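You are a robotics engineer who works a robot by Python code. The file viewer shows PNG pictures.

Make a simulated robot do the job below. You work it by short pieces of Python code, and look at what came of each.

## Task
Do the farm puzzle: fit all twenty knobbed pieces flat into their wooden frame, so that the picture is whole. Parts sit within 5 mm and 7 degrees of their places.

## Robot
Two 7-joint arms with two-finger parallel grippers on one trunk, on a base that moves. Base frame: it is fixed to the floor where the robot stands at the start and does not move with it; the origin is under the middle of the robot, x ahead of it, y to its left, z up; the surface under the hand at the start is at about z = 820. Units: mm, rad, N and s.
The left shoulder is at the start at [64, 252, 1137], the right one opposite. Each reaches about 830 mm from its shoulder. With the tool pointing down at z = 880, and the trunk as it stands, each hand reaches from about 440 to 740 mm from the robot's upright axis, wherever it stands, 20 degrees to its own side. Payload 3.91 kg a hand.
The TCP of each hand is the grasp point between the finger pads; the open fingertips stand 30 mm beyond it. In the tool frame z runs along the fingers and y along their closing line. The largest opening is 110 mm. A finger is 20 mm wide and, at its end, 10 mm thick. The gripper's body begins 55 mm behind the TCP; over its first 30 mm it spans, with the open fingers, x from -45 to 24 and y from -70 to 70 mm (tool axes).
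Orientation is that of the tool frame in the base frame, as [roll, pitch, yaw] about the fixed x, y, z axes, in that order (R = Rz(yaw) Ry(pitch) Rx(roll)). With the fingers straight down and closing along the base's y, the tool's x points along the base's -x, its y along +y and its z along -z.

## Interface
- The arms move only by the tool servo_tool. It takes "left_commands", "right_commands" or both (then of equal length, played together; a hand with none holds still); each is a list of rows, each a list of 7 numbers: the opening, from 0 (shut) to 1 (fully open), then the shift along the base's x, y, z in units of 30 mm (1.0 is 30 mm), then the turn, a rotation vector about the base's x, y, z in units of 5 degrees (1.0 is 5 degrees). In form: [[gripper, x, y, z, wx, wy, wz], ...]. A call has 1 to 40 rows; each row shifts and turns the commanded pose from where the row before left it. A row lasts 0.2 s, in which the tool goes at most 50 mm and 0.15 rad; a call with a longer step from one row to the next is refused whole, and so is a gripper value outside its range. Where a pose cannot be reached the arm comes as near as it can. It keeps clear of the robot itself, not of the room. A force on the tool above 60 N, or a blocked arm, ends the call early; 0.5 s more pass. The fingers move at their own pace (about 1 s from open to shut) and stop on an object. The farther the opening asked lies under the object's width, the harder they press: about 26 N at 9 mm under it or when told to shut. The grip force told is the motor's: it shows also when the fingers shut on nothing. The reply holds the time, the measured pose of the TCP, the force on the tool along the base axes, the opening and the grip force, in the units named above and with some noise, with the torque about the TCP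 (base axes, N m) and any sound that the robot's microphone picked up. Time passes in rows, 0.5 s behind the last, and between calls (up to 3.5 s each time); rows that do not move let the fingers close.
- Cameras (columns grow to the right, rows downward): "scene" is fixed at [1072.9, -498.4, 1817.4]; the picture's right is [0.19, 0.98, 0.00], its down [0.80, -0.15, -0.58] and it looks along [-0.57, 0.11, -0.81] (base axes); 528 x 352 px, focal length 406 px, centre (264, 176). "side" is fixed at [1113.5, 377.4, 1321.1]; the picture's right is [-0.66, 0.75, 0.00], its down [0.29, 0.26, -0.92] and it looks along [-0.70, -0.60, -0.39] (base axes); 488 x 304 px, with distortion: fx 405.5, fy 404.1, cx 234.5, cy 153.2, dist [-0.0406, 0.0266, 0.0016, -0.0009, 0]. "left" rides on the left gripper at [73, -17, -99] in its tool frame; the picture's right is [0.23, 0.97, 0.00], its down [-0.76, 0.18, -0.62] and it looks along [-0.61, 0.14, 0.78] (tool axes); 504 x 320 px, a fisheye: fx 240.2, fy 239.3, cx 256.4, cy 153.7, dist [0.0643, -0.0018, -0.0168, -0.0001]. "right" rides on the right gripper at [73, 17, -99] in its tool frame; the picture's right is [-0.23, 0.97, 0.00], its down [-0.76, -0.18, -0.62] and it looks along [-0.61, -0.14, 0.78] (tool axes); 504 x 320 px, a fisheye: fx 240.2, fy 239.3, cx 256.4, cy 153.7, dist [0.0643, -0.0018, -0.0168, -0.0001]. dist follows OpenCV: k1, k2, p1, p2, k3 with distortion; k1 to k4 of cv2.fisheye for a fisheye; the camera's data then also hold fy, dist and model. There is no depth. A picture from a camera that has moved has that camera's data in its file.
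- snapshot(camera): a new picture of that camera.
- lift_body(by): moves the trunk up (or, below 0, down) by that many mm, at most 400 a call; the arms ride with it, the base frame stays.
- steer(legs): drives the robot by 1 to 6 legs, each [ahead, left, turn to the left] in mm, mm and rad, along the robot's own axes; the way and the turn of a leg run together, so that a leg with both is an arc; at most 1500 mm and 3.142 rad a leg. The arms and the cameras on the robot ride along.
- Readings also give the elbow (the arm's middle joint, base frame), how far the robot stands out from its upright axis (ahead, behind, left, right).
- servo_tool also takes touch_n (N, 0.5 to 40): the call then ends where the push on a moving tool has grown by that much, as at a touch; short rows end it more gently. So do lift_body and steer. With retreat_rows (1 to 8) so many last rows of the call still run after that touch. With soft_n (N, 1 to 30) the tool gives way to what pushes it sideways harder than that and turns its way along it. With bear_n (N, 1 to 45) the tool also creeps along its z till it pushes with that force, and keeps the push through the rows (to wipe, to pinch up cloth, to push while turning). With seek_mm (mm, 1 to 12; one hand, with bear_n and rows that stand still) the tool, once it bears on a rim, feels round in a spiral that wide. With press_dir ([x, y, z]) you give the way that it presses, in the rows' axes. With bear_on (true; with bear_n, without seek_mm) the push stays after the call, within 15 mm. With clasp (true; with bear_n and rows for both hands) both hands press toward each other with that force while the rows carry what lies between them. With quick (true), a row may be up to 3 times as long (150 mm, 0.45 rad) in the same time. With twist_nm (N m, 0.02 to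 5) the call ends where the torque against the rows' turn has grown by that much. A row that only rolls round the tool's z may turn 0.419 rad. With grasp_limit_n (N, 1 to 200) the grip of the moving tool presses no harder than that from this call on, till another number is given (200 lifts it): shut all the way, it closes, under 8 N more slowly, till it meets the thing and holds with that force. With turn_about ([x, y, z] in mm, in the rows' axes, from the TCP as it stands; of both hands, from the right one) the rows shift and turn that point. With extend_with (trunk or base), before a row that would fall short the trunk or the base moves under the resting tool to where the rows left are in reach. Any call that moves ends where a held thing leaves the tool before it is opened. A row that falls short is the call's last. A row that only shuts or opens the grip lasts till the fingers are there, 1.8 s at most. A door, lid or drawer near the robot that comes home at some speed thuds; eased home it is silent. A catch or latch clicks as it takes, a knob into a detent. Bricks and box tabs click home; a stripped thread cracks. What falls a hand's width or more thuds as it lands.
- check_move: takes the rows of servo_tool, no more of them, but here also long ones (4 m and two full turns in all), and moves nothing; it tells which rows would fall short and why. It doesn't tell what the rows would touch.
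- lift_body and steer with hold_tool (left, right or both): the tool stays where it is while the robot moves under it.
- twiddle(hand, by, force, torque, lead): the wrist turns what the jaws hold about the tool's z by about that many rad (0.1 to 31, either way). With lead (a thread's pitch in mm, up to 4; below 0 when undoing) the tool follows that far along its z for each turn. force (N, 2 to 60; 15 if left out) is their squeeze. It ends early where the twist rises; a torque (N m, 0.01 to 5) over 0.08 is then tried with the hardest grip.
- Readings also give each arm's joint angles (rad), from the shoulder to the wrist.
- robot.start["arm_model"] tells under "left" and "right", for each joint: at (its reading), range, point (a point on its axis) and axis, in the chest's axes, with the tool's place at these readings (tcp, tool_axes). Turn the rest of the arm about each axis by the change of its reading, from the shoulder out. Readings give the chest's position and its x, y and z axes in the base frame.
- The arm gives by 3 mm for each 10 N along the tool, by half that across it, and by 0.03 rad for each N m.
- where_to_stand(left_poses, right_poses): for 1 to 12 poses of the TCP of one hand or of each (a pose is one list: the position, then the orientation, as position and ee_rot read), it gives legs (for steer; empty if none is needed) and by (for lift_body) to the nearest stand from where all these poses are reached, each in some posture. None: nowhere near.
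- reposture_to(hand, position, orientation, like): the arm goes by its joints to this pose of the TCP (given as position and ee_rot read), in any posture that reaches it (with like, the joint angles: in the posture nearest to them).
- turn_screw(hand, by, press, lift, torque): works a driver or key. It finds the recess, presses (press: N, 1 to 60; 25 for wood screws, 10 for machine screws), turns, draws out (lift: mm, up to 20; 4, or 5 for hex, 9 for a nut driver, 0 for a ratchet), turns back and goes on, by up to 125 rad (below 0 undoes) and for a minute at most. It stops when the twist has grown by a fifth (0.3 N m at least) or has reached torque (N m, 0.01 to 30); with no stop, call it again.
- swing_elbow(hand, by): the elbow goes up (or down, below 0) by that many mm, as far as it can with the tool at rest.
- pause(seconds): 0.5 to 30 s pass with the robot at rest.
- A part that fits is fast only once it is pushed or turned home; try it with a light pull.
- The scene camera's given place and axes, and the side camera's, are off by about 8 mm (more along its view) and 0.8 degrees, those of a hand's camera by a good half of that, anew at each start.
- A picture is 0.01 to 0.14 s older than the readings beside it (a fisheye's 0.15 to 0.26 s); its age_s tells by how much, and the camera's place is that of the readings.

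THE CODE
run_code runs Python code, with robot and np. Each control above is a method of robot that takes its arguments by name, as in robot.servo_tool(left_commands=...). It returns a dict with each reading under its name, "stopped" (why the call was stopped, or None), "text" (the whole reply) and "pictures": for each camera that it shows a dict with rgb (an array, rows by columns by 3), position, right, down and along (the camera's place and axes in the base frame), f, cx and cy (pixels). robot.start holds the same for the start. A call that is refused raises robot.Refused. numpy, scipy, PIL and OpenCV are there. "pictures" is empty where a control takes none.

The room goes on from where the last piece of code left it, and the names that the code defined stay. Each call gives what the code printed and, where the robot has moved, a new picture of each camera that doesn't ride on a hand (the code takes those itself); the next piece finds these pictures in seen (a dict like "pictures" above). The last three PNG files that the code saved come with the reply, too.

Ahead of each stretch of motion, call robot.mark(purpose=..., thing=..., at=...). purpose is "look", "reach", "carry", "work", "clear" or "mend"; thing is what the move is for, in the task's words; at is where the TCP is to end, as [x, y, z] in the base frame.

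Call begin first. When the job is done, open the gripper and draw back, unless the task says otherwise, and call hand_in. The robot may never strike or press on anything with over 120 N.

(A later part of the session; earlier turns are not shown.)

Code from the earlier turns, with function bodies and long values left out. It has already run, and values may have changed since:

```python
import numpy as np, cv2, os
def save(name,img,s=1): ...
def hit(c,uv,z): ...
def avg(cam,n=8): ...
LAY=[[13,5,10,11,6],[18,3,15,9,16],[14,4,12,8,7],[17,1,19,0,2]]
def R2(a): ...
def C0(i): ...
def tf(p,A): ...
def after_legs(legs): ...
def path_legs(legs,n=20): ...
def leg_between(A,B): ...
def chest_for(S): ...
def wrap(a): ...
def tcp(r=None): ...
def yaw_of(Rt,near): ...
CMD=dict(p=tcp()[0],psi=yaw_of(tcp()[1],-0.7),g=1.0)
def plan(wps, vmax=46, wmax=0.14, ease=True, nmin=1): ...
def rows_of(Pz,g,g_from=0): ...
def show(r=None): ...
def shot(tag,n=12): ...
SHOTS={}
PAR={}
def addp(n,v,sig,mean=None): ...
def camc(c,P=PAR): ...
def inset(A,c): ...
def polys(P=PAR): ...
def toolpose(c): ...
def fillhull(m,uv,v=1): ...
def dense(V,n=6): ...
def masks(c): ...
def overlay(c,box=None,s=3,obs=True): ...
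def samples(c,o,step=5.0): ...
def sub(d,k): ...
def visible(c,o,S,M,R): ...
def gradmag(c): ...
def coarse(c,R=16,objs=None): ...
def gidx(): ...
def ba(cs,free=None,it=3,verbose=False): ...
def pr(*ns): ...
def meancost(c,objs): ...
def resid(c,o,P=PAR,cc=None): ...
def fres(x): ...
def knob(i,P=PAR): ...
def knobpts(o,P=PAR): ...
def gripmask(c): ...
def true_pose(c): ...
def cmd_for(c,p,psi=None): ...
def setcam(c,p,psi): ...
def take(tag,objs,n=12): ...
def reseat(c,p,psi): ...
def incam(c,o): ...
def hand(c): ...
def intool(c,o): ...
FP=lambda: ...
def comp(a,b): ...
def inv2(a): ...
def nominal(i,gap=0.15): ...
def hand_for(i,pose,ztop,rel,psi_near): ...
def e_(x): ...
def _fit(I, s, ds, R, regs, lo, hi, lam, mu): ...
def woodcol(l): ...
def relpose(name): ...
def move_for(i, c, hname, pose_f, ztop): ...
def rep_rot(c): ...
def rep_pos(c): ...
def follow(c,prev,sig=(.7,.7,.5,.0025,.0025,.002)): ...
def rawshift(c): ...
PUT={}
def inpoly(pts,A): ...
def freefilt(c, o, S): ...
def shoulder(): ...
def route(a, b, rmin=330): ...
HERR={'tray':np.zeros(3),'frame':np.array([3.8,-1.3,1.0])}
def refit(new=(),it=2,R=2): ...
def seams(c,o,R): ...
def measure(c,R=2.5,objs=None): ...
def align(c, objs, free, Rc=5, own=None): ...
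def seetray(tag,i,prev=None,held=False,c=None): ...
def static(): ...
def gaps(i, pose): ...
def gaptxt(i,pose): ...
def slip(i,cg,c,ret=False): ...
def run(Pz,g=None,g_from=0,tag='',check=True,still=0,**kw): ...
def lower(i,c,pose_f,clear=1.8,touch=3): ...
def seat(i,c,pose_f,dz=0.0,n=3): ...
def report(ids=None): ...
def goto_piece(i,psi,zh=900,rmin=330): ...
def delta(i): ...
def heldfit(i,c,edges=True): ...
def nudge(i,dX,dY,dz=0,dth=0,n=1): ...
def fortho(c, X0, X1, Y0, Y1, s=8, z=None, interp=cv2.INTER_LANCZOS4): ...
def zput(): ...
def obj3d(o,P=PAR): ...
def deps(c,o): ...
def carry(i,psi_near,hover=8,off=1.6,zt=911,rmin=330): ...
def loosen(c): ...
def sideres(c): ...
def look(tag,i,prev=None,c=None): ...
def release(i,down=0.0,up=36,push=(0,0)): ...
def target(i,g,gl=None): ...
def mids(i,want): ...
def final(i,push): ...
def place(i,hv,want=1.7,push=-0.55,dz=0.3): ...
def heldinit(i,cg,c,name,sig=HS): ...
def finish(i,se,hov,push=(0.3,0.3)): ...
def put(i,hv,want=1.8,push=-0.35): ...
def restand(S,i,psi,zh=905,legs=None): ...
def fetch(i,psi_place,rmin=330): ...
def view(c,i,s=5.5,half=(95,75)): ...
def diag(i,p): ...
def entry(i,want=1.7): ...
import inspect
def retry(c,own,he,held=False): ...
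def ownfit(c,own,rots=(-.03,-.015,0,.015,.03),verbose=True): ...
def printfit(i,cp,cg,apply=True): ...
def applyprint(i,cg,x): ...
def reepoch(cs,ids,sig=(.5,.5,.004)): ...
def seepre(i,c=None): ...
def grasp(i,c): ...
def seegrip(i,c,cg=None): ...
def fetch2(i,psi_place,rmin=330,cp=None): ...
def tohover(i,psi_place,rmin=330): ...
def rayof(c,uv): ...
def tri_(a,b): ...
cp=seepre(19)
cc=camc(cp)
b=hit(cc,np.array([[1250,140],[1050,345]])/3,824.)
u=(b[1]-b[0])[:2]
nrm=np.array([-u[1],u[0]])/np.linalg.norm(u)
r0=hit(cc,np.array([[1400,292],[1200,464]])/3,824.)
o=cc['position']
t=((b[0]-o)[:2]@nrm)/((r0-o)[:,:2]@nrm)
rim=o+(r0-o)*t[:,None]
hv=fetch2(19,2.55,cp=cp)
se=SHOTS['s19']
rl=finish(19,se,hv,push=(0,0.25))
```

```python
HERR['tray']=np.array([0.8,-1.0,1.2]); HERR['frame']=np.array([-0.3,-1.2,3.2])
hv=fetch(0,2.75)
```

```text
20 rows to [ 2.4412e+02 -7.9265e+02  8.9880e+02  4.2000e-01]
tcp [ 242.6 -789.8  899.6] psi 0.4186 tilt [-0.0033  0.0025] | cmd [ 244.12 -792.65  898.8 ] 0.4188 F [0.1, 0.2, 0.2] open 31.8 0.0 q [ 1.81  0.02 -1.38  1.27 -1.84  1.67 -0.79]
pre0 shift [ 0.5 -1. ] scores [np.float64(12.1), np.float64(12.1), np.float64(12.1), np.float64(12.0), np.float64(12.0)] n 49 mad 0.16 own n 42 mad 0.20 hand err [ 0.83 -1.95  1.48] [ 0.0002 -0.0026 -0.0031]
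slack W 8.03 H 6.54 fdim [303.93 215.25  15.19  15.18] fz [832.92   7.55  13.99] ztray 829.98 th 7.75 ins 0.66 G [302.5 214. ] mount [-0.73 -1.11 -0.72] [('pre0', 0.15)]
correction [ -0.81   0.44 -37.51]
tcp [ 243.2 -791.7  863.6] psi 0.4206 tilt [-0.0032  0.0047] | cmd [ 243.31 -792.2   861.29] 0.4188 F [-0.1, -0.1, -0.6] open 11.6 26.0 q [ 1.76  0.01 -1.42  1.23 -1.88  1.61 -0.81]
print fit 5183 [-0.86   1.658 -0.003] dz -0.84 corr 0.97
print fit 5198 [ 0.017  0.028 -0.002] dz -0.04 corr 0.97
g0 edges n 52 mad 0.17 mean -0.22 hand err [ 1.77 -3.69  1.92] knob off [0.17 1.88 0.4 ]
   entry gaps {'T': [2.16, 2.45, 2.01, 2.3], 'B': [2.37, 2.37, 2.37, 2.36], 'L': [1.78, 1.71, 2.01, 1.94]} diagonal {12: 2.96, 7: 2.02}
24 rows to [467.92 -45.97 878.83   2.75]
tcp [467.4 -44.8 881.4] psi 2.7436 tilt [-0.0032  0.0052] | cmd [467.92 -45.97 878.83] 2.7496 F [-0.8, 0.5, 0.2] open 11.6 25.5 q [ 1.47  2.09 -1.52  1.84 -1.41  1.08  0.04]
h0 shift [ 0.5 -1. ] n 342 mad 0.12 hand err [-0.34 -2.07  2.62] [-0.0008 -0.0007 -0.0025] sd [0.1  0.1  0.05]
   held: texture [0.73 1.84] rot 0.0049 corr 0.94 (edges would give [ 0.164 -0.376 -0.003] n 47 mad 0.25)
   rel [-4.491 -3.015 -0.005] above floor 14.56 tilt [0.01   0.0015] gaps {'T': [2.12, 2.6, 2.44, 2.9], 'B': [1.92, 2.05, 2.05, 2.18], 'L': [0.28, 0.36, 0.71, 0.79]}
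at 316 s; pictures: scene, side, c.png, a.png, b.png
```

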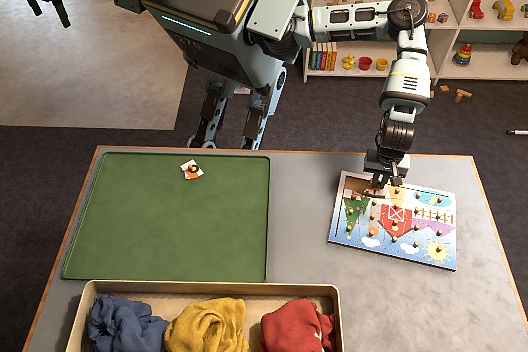

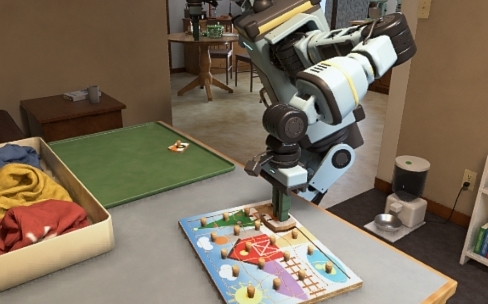

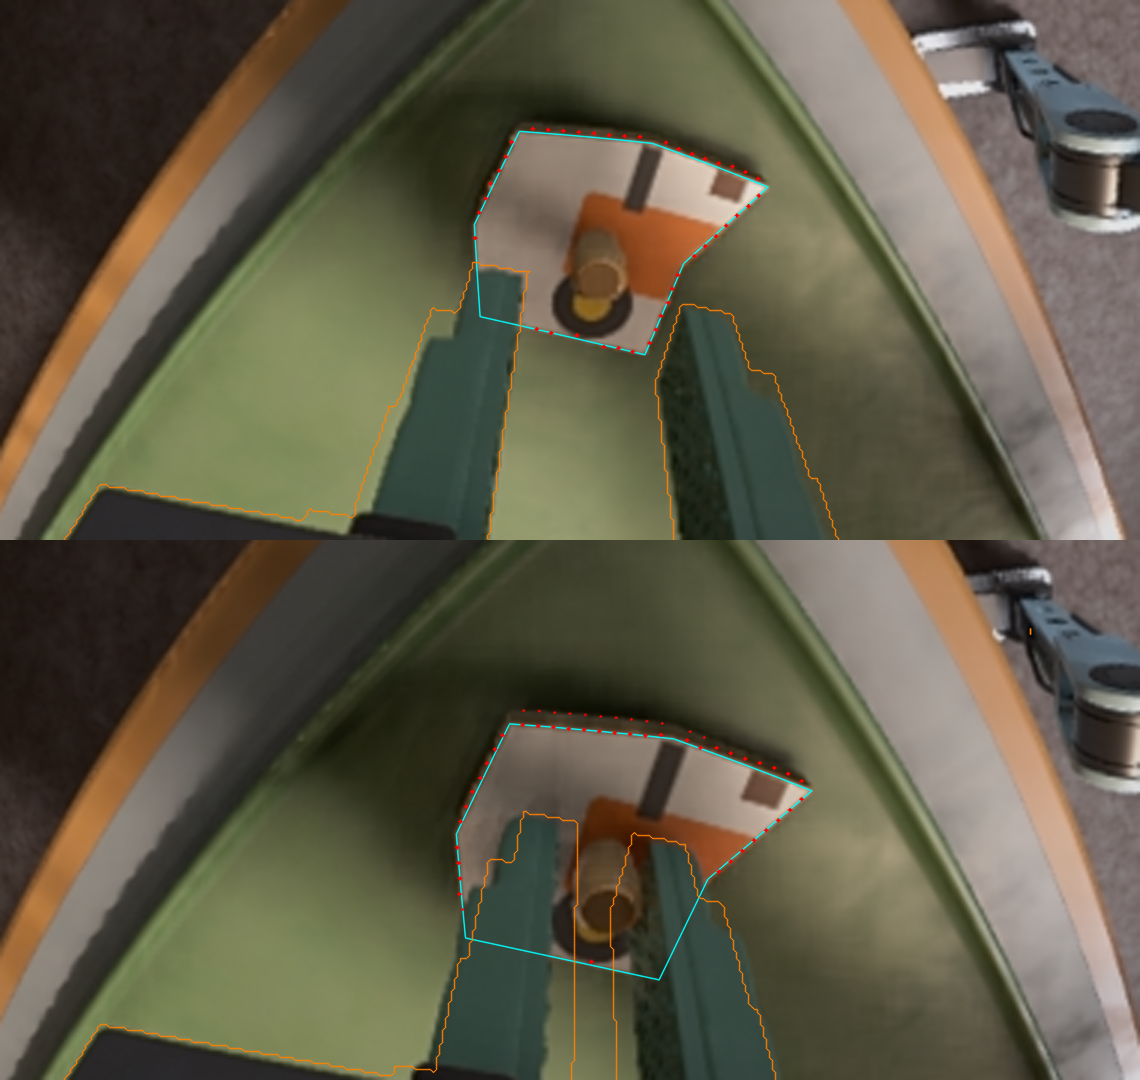

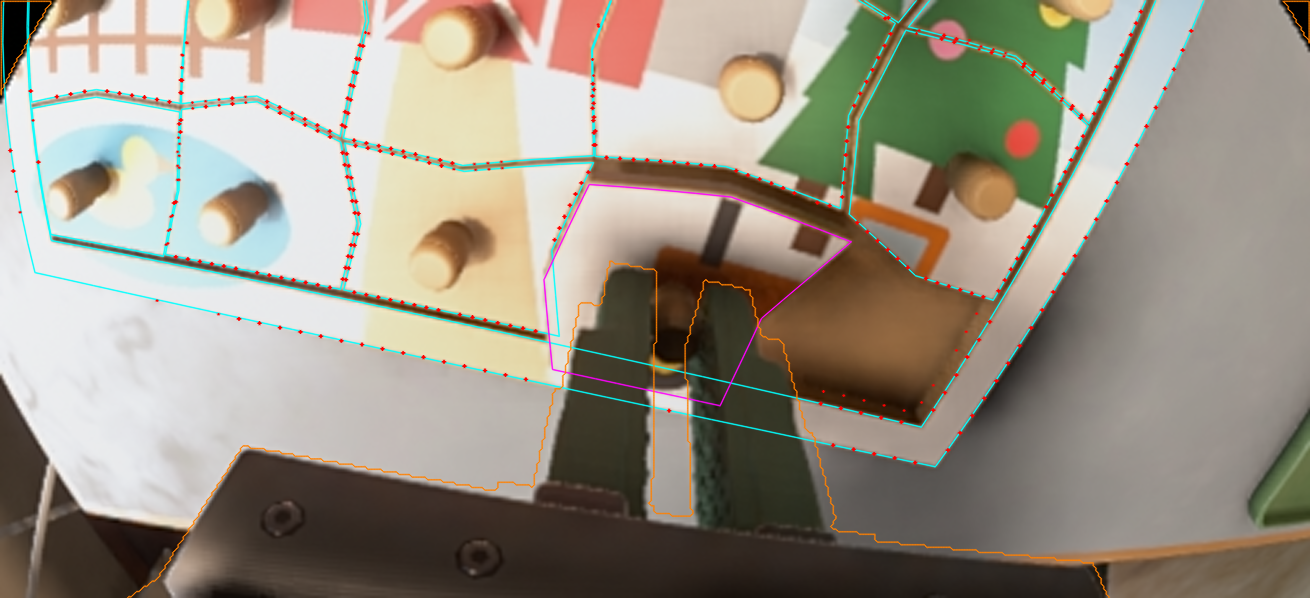

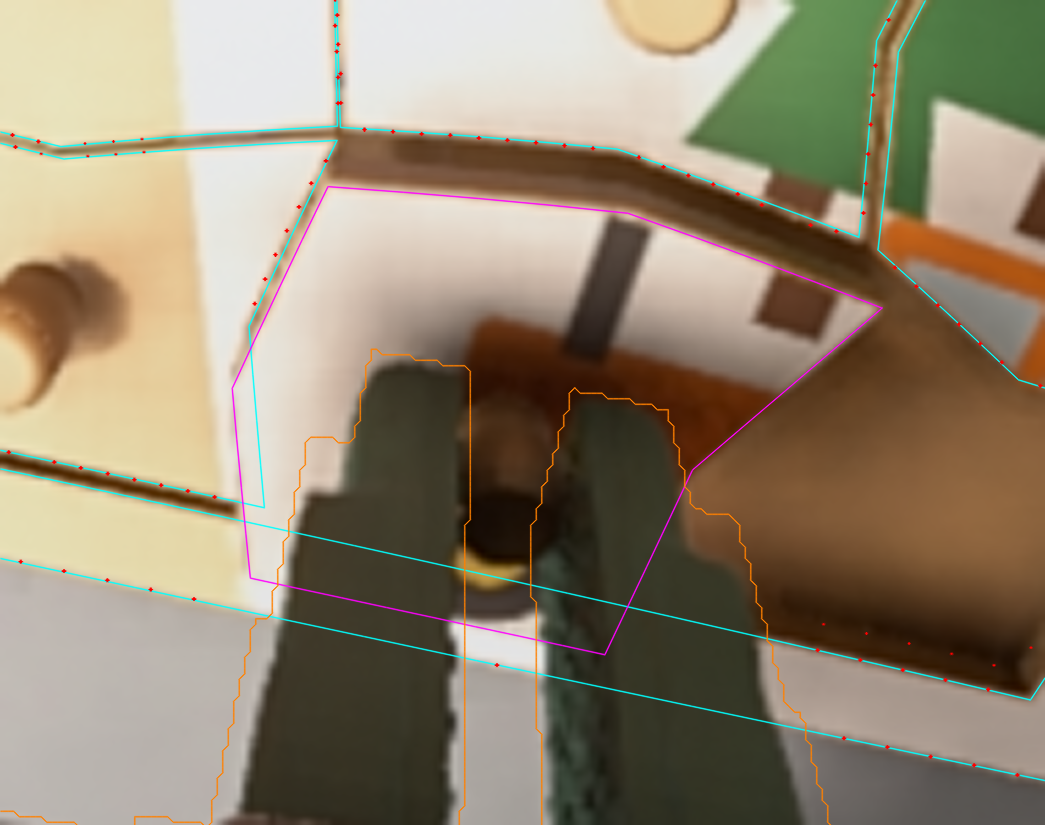

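```python
rl=put(0,hv,push=-1.1)
```

```text
entry gaps {'T': [2.16, 2.45, 2.01, 2.3], 'B': [2.37, 2.37, 2.37, 2.36], 'L': [1.78, 1.71, 2.01, 1.94]} diagonal {12: 2.96, 7: 2.02}
tcp [466.4 -45.7 868.9] psi 2.7526 tilt [-0.0036 -0.0035] | cmd [467.63 -47.32 866.47] 2.7554 F [-0.1, -0.7, -0.3] open 11.6 26.2 q [ 1.46  2.07 -1.55  1.83 -1.41  1.04  0.05]
l0 shift [ 0.  -0.5] n 326 mad 0.11 hand err [-0.58 -2.57  2.58] [-0.0005  0.0005 -0.003 ] sd [0.09 0.09 0.04]
   held: texture [0.73 1.84] rot 0.0037 corr 0.94 
   rel [-4.081e+00 -5.216e+00  3.000e-03] above floor 2.18 tilt [0.0011 0.0029] gaps {'T': [2.26, 2.49, 1.86, 2.08], 'B': [2.52, 2.46, 2.46, 2.4], 'L': [2.66, 2.53, 2.83, 2.7]}
   seat step [0.11637862 3.81085968] [-2.2751e+00 -6.0000e-04]
tcp [468.7 -44.  867.4] psi 2.7526 tilt [-0.007  -0.0064] | cmd [469.38 -43.93 864.19] 2.7548 F [-0.9, -3.1, 2.8] open 11.6 25.7 q [ 1.46  2.07 -1.55  1.82 -1.4   1.04  0.04]
   force in frame axes [ 0.4 -3.9] 1.5 torque [-0.04, -0.01, 0.02]
s0 shift [-1.5 -2. ] n 315 mad 0.12 hand err [-1.12 -3.79  3.77] [-0.0027 -0.0018 -0.0014] sd [0.09 0.1  0.05]
   held: texture [0.72 1.82] rot 0.0043 corr 0.94 
   rel [-3.885 -2.939  0.004] above floor 1.10 tilt [-0.0038  0.0043] gaps {'T': [1.69, 1.88, 1.8, 1.99], 'B': [2.74, 2.65, 2.65, 2.57], 'L': [0.52, 0.37, 0.57, 0.41]}
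   pressed: force [ 0.5 -3.4] 2.6
r0 shift [ 1.  -0.5] n 316 mad 0.13 hand err [-0.15 -3.86  4.03] [-0.0004  0.0001 -0.004 ] sd [0.15 0.12 0.06]
slack W 8.07 H 6.56 fdim [303.98 215.27  15.18  15.17] fz [832.92   7.56  14.11] ztray 829.99 th 7.75 ins 0.66 G [302.53 214.01] mount [-0.73 -1.11 -0.73] [('r0', 0.11)]
  P1 [-3.547 -1.394  0.   ] {'T': [1.6, 1.54, 1.48, 1.43], 'R': [1.06, 1.04, 1.03, 1.02], 'B': [3.02, 3.01, 3.01, 2.99], 'L': [0.56, 0.46, 0.59, 0.49]}
  P19 [-3.53  -2.427 -0.   ] {'T': [1.34, 1.45, 1.52, 1.64], 'R': [0.54, 0.51, 0.43, 0.4], 'B': [3.01, 3.03, 3.03, 3.04], 'L': [1.02, 1.03, 1.04, 1.06]}
  P0 [-3.779e+00 -2.877e+00 -1.000e-03] {'T': [1.43, 1.77, 1.69, 2.03], 'B': [2.75, 2.78, 2.78, 2.81], 'L': [0.4, 0.43, 0.51, 0.54]}
at 322 s; pictures: scene, side, a.png, b.png, d.png
```

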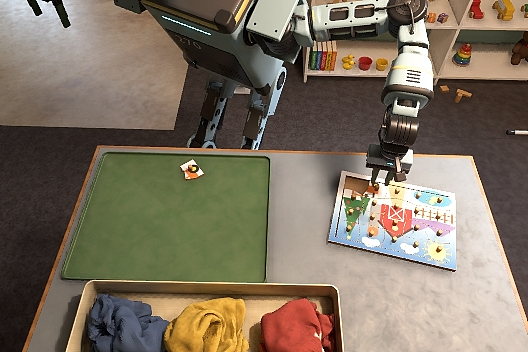

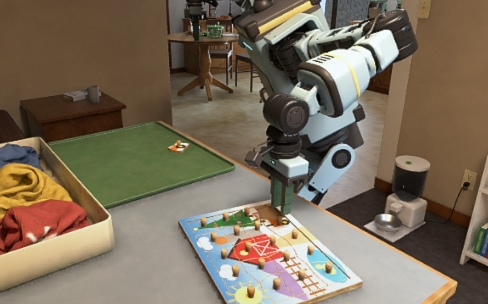

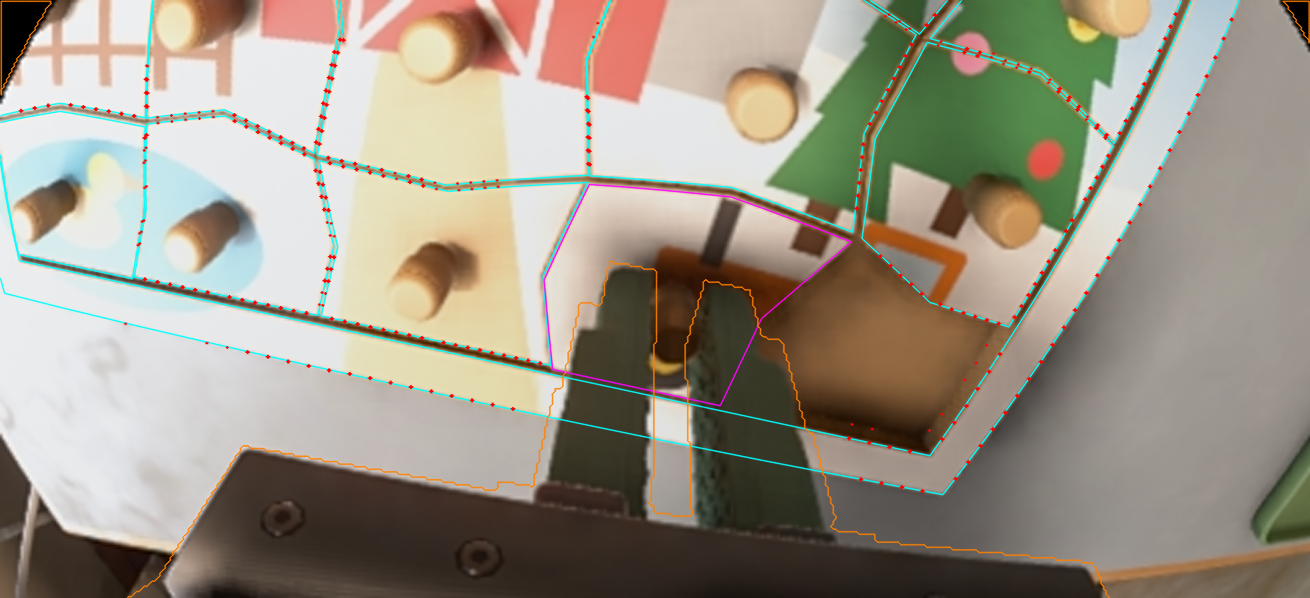

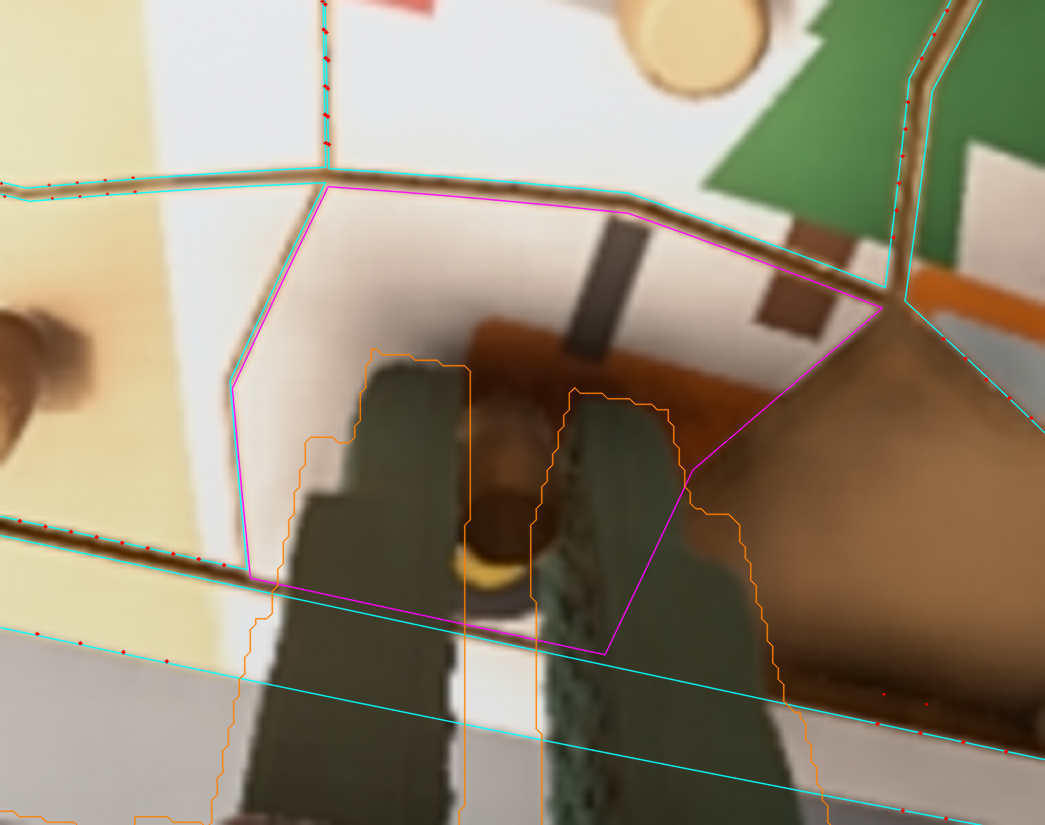

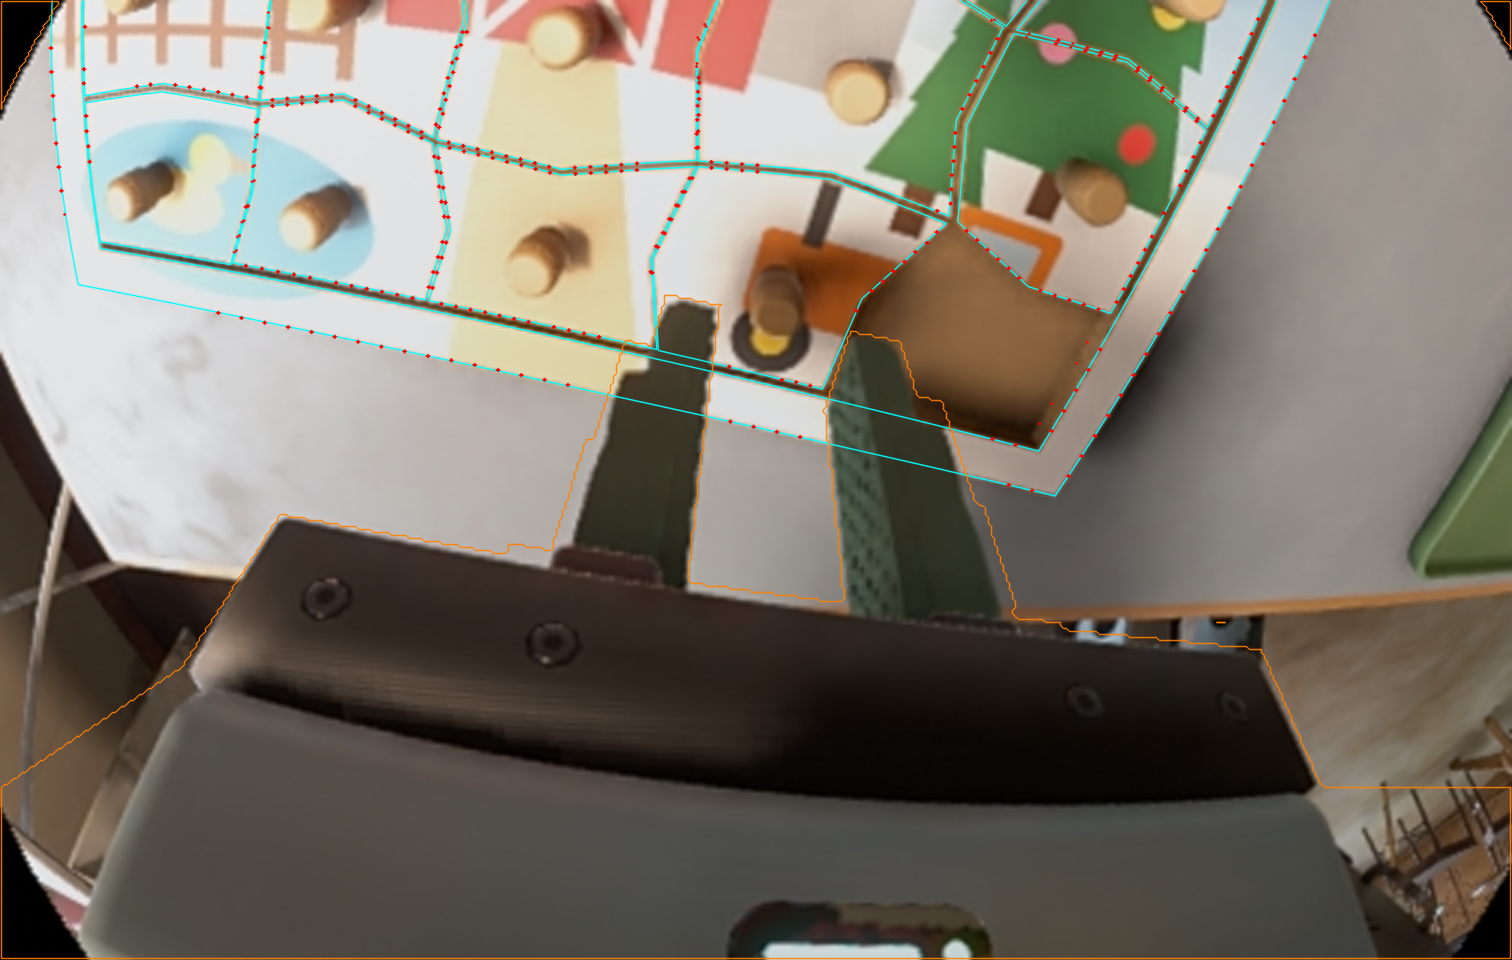

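```python
src=inspect.getsource(grasp).replace("row(0,(0,0,0))]","row(0,(0,0,0)),row(0,(0,0,0))]"); exec(src)
HERR['tray']=np.array([2.5,-1.0,1.8]); HERR['frame']=np.array([-0.3,-2.8,2.8])
entry(2,1.8)
hv=fetch(2,2.8)
```

```text
entry gaps {'T': [2.15, 2.23, 2.2, 2.28], 'R': [3.08, 3.07, 3.07, 3.06], 'B': [2.18, 2.16, 2.16, 2.15], 'L': [2.2, 2.15, 2.31, 2.26]} diagonal {8: 3.7}
15 rows to [ 292.67 -574.35  898.2     2.11]
tcp [ 292.6 -574.3  900.3] psi 2.1126 tilt [-0.0041 -0.0001] | cmd [ 292.67 -574.35  898.2 ] 2.1120 F [-0.3, -0.5, 0.9] open 31.6 0.0 q [ 1.66  0.68 -1.28  2.1  -1.8   1.75  1.05]
pre2 shift [ 1. -3.] scores [np.float64(11.6), np.float64(11.6), np.float64(11.6), np.float64(11.6), np.float64(11.6)] n 38 mad 0.10 own n 38 mad 0.10 hand err [ 4.38 -4.74  3.24] [ 0.001  -0.0007  0.0004]
slack W 8.08 H 6.56 fdim [303.99 215.27  15.18  15.17] fz [832.92   7.56  14.12] ztray 829.99 th 7.75 ins 0.66 G [302.54 214.01] mount [-0.73 -1.11 -0.73] [('pre2', 0.1)]
correction [ -1.3    2.97 -38.65]
tcp [ 291.  -569.7  862.5] psi 2.1126 tilt [-0.0058 -0.0012] | cmd [ 291.36 -571.38  859.55] 2.1120 F [0.5, 0.5, 0.1] open 11.8 26.0 q [ 1.59  0.69 -1.33  2.08 -1.89  1.69  1.02]
print fit 4716 [-0.073  0.663 -0.004] dz 0.13 corr 0.95
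print fit 4578 [-0.008  0.03  -0.005] dz -0.05 corr 0.95
g2 edges n 47 mad 0.16 mean -0.12 hand err [ 4.54 -5.37  2.71] knob off [-0.68 -0.29 -0.58]
   entry gaps {'T': [2.15, 2.22, 2.2, 2.28], 'R': [3.07, 3.05, 3.05, 3.04], 'B': [2.17, 2.15, 2.15, 2.14], 'L': [2.19, 2.15, 2.32, 2.27]} diagonal {8: 3.71}
18 rows to [439.89 -97.95 878.25   2.81]
tcp [439.7 -96.4 880.1] psi 2.8076 tilt [-0.0008 -0.0024] | cmd [439.89 -97.95 878.25] 2.8092 F [0.0, 0.7, 0.0] open 11.8 25.3 q [ 1.5   2.1  -1.51  2.04 -1.51  1.08  0.32]
h2 shift [-0.5  0. ] n 252 mad 0.12 hand err [-0.73 -2.77  3.16] [ 0.0009  0.0016 -0.0024] sd [0.16 0.13 0.08]
   held: texture [-0.01  0.03] rot 0.0049 corr 0.96 (edges would give [ 0.091 -0.079  0.   ] n 44 mad 0.19)
   rel [-5.177e+00 -5.171e+00 -2.000e-03] above floor 15.52 tilt [ 0.0033 -0.0005] gaps {'T': [2.73, 2.88, 3.0, 3.14], 'R': [2.87, 2.91, 2.91, 2.96], 'B': [1.31, 1.38, 1.38, 1.45], 'L': [2.3, 2.33, 2.77, 2.8]}
at 331 s; pictures: scene, side, c.png, a.png, b.png
```

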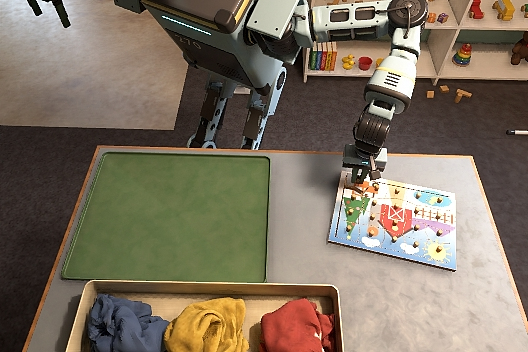

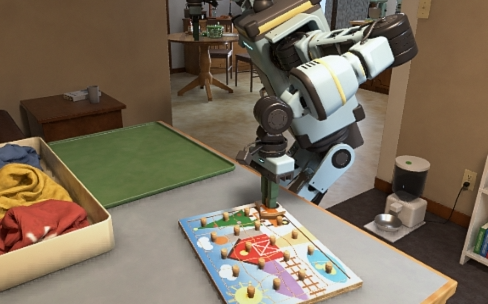

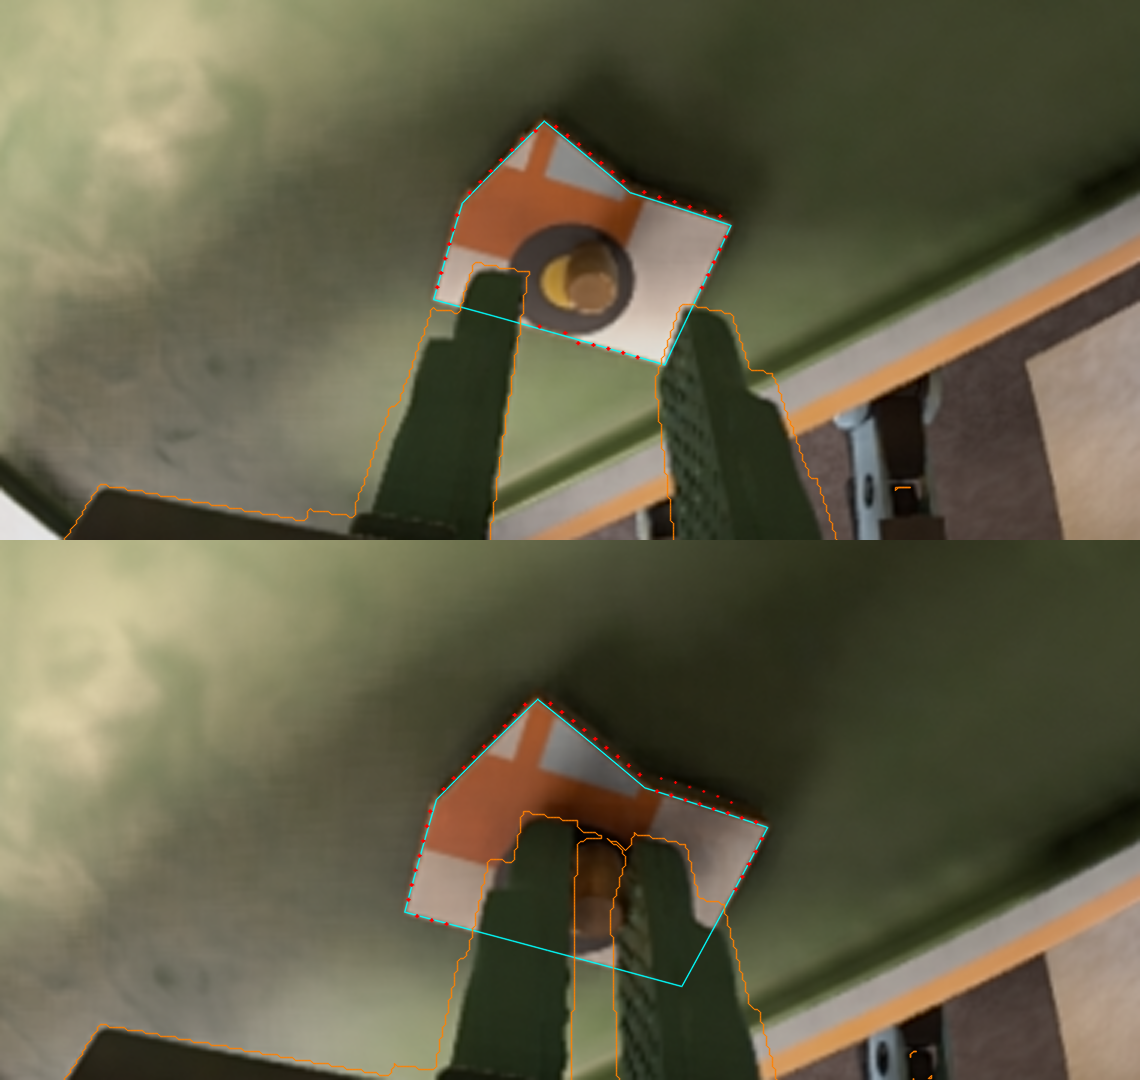

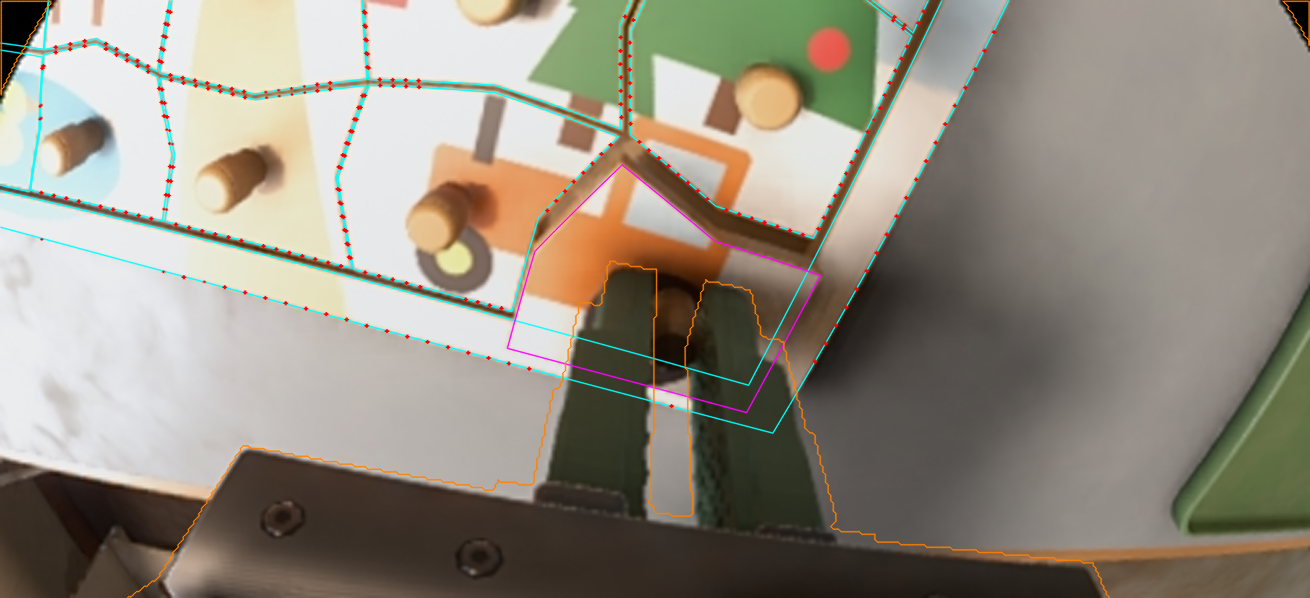

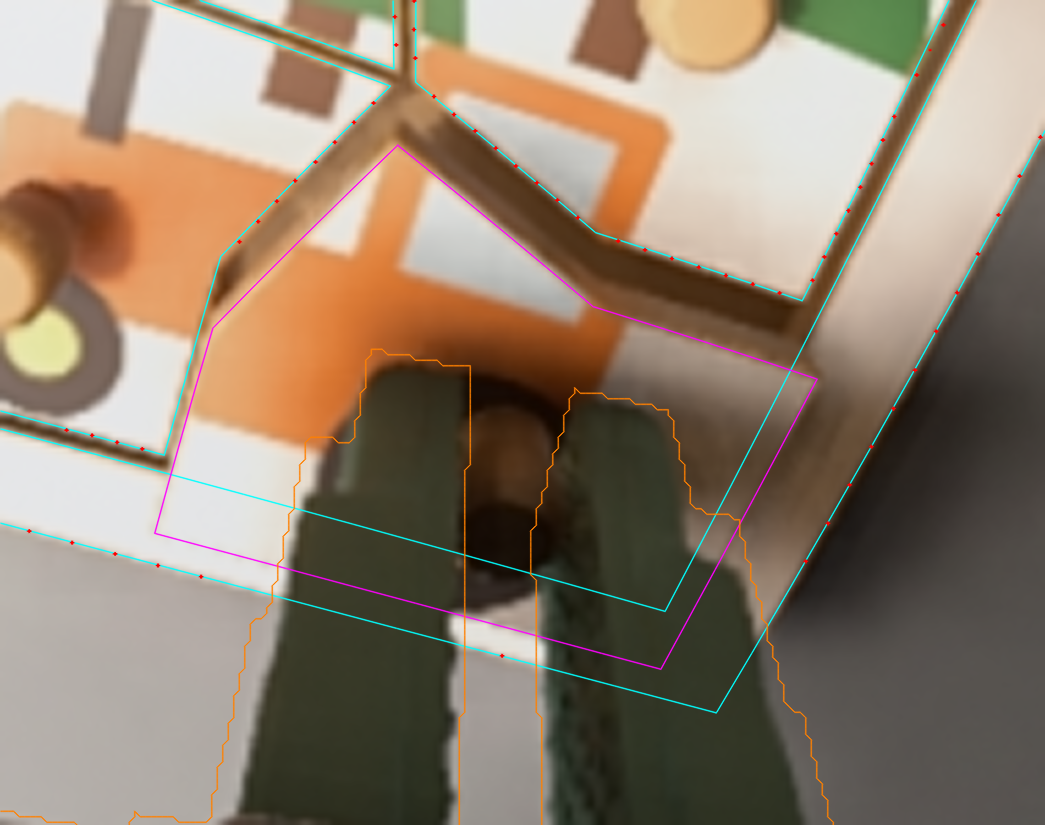

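```python
rl=put(2,hv)
```

```text
entry gaps {'T': [2.15, 2.22, 2.2, 2.28], 'R': [3.07, 3.05, 3.05, 3.04], 'B': [2.17, 2.15, 2.15, 2.14], 'L': [2.19, 2.15, 2.32, 2.27]} diagonal {8: 3.71}
tcp [439.6 -97.  867.9] psi 2.8076 tilt [-0.0008 -0.0024] | cmd [440.66 -98.15 864.93] 2.8117 F [0.1, 0.3, -0.9] open 11.8 26.2 q [ 1.48  2.08 -1.54  2.02 -1.52  1.05  0.33]
l2 shift [0.5 0. ] n 248 mad 0.12 hand err [-0.13 -3.38  3.23] [ 0.0008  0.0013 -0.0019] sd [0.14 0.11 0.07]
   held: texture [-0.01  0.01] rot 0.0038 corr 0.96 
   rel [-3.530e+00 -5.318e+00 -2.000e-03] above floor 2.27 tilt [ 0.0033 -0.0022] gaps {'T': [1.15, 1.3, 1.35, 1.5], 'R': [2.72, 2.77, 2.77, 2.82], 'B': [2.95, 3.03, 3.03, 3.1], 'L': [2.38, 2.42, 2.15, 2.18]}
   seat step [-0.30924688  0.6793579 ] [-2.3732e+00  1.9000e-03]
tcp [440.8 -96.5 866.4] psi 2.8076 tilt [-0.0008 -0.0024] | cmd [440.67 -97.4  862.56] 2.8136 F [-0.4, 0.0, -0.6] open 11.8 25.7 q [ 1.48  2.07 -1.54  2.02 -1.53  1.04  0.33]
   force in frame axes [-0.2 -0. ] 0.27 torque [-0.02, 0.01, 0.03]
s2 shift [-0.5 -0.5] n 238 mad 0.12 hand err [ 0.02 -3.58  3.55] [-0.0001  0.0015 -0.0034] sd [0.14 0.12 0.06]
   held: texture [-0.01  0.01] rot 0.0042 corr 0.96 
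   rel [-3.605e+00 -4.768e+00 -2.000e-03] above floor 0.22 tilt [ 0.0025 -0.0027] gaps {'T': [1.44, 1.58, 1.42, 1.55], 'R': [3.28, 3.32, 3.32, 3.36], 'B': [2.89, 2.95, 2.95, 3.01], 'L': [1.85, 1.87, 1.7, 1.72]}
r2 shift [0.  0.5] n 250 mad 0.11 hand err [-0.59 -2.94  2.96] [ 0.0012  0.0011 -0.0042] sd [0.21 0.17 0.1 ]
slack W 8.04 H 6.54 fdim [303.97 215.25  15.18  15.16] fz [832.93   7.56  14.16] ztray 829.99 th 7.75 ins 0.66 G [302.54 214.  ] mount [-0.72 -1.11 -0.72] [('r2', 0.09)]
  P19 [-3.598e+00 -2.357e+00 -1.000e-03] {'T': [1.39, 1.53, 1.56, 1.7], 'R': [0.6, 0.58, 0.54, 0.52], 'B': [2.92, 2.94, 2.94, 2.97], 'L': [0.98, 0.99, 1.0, 1.01]}
  P0 [-3.764e+00 -2.897e+00 -2.000e-03] {'T': [1.42, 1.75, 1.67, 2.0], 'R': [1.57, 1.6, 1.76, 1.79], 'B': [2.74, 2.78, 2.78, 2.82], 'L': [0.52, 0.54, 0.58, 0.6]}
  P2 [-3.565e+00 -4.665e+00 -1.000e-03] {'T': [1.5, 1.6, 1.37, 1.47], 'R': [3.37, 3.38, 3.38, 3.39], 'B': [2.96, 2.98, 2.98, 3.0], 'L': [1.79, 1.76, 1.6, 1.57]}
at 336 s; pictures: scene, side, a.png, b.png, d.png
```

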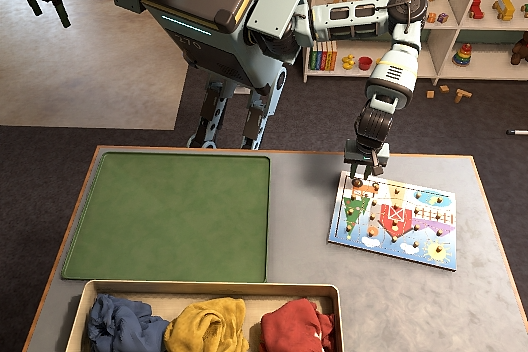

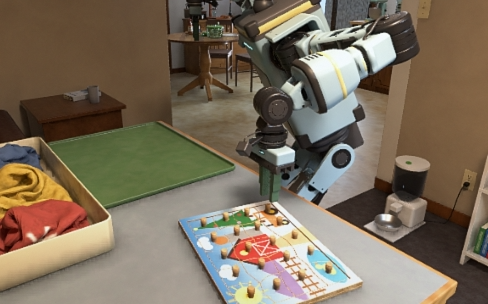

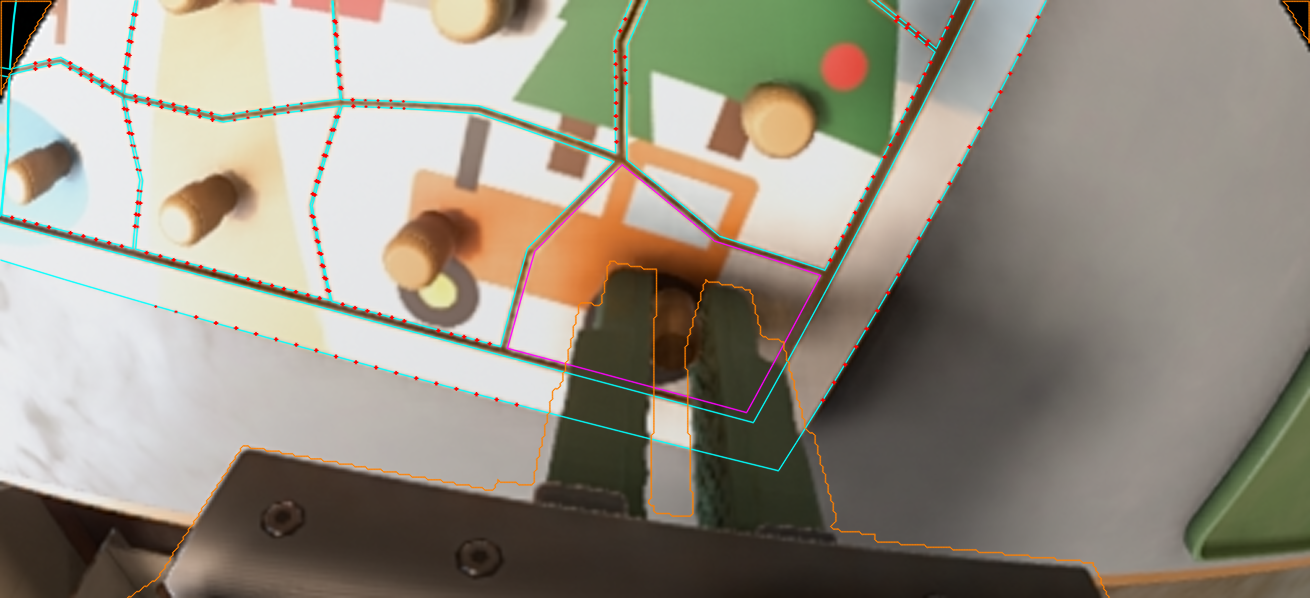

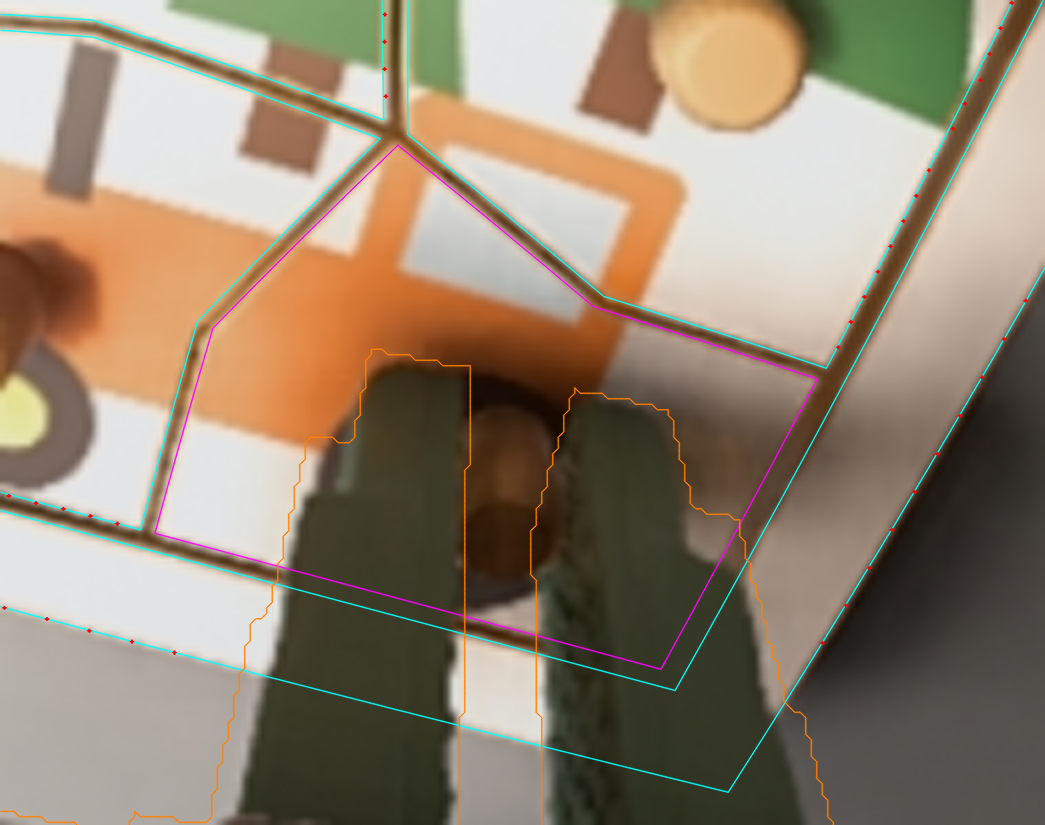

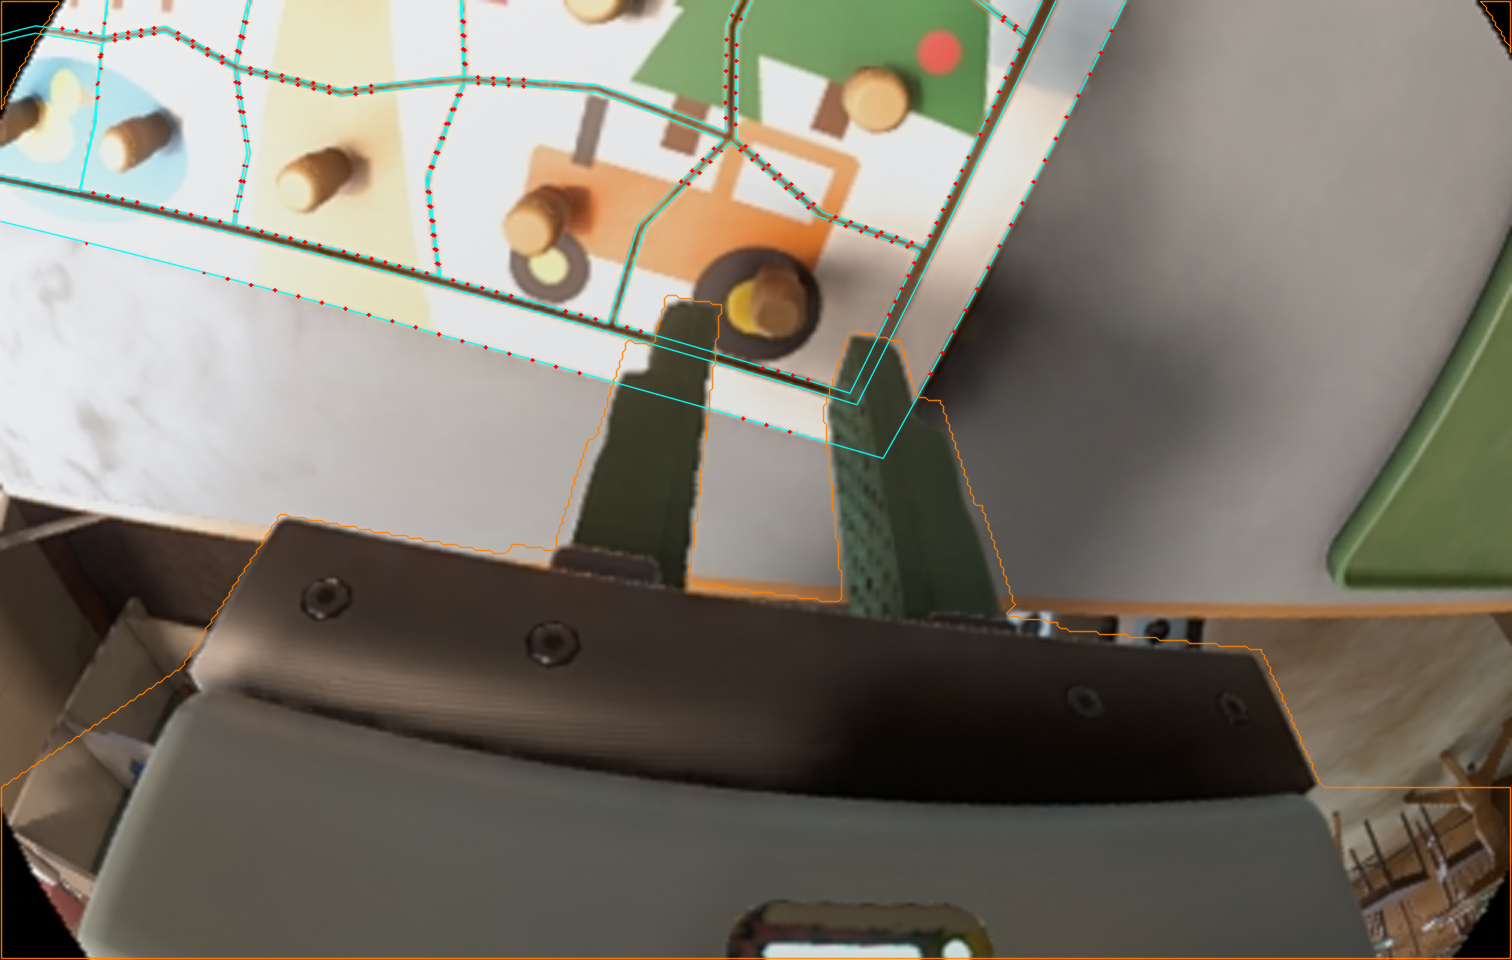

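```python
a=np.r_[CMD['p'],CMD['psi']]; tgt=a+[-15,-60,125,0]
Pz=plan([a+[-2,-8,50,0],tgt]); robot.mark(purpose='clear',thing='finished farm puzzle',at=[float(v) for v in tgt[:3]])
run(Pz,g=1.0,tag='clear',still=2); show()
for r_ in LAY:
    print('  '.join('%2d: %.1f mm %4.1f deg'%(j,np.linalg.norm((PAR[PUT[j][2]]-np.r_[C0(j),0])[:2]),np.degrees(PAR[PUT[j][2]][2])) for j in r_))
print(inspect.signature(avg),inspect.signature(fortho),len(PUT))
```

```text
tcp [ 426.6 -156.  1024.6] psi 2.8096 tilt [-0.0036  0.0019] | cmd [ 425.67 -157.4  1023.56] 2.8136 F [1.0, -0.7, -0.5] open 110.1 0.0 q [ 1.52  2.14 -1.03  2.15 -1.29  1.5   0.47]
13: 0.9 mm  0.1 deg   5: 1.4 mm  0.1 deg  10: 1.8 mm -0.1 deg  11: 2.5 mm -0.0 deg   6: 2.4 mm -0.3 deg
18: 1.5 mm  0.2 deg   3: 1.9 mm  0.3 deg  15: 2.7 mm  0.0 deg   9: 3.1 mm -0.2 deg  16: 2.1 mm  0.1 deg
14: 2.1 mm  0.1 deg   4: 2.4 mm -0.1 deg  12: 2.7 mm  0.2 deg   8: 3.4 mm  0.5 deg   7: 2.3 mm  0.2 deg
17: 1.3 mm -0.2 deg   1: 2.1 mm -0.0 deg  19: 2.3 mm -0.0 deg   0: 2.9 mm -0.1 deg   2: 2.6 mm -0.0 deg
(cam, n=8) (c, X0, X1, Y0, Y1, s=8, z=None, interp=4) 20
at 338 s; pictures: scene, side
```

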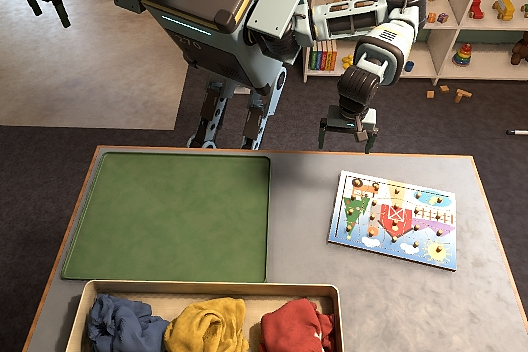

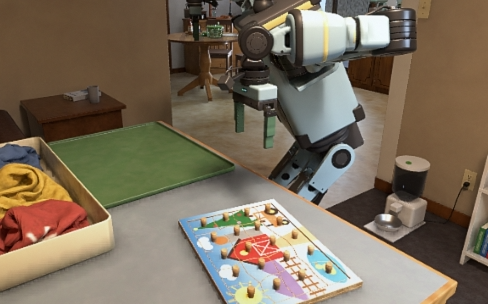

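```python
def mean_pic(cam,n=16):
    out=[]
    for _ in range(n):
        r=robot.snapshot(camera=cam); p=r['pictures'][cam] if 'pictures' in r else r; out.append(np.asarray(p['rgb'],np.float32))
    return np.mean(out,0).clip(0,255).astype(np.uint8)
A=mean_pic('scene')[160:282,315:470][::-1,::-1]; B=mean_pic('side')[190:304,168:375]
save('a.png',cv2.resize(np.ascontiguousarray(A),None,fx=8,fy=8,interpolation=cv2.INTER_LANCZOS4)); save('b.png',cv2.resize(B,None,fx=7,fy=7,interpolation=cv2.INTER_LANCZOS4))
save('c.png',cv2.resize(mean_pic('left',8),None,fx=2.5,fy=2.5,interpolation=cv2.INTER_CUBIC))
print({j:round(float(PAR['s%d'%j][3]-zput()),1) for j in PUT if 's%d'%j in PAR and len(PAR['s%d'%j])==6}); print('frame pose',FP())
```

```text
{13: 0.8, 5: 1.2, 18: 2.2, 3: 1.2, 14: 0.6, 17: 0.9, 10: 0.9, 11: -0.0, 6: -0.1, 15: 0.9, 9: 1.3, 16: 0.4, 4: 0.5, 12: 0.4, 8: 0.7, 7: 0.9, 1: -0.2, 19: -0.6, 0: 1.1, 2: 0.2}
frame pose [ 5.61969432e+02 -2.83019865e+01 -4.44935494e-01]
at 338 s; pictures: a.png, b.png, c.png
```

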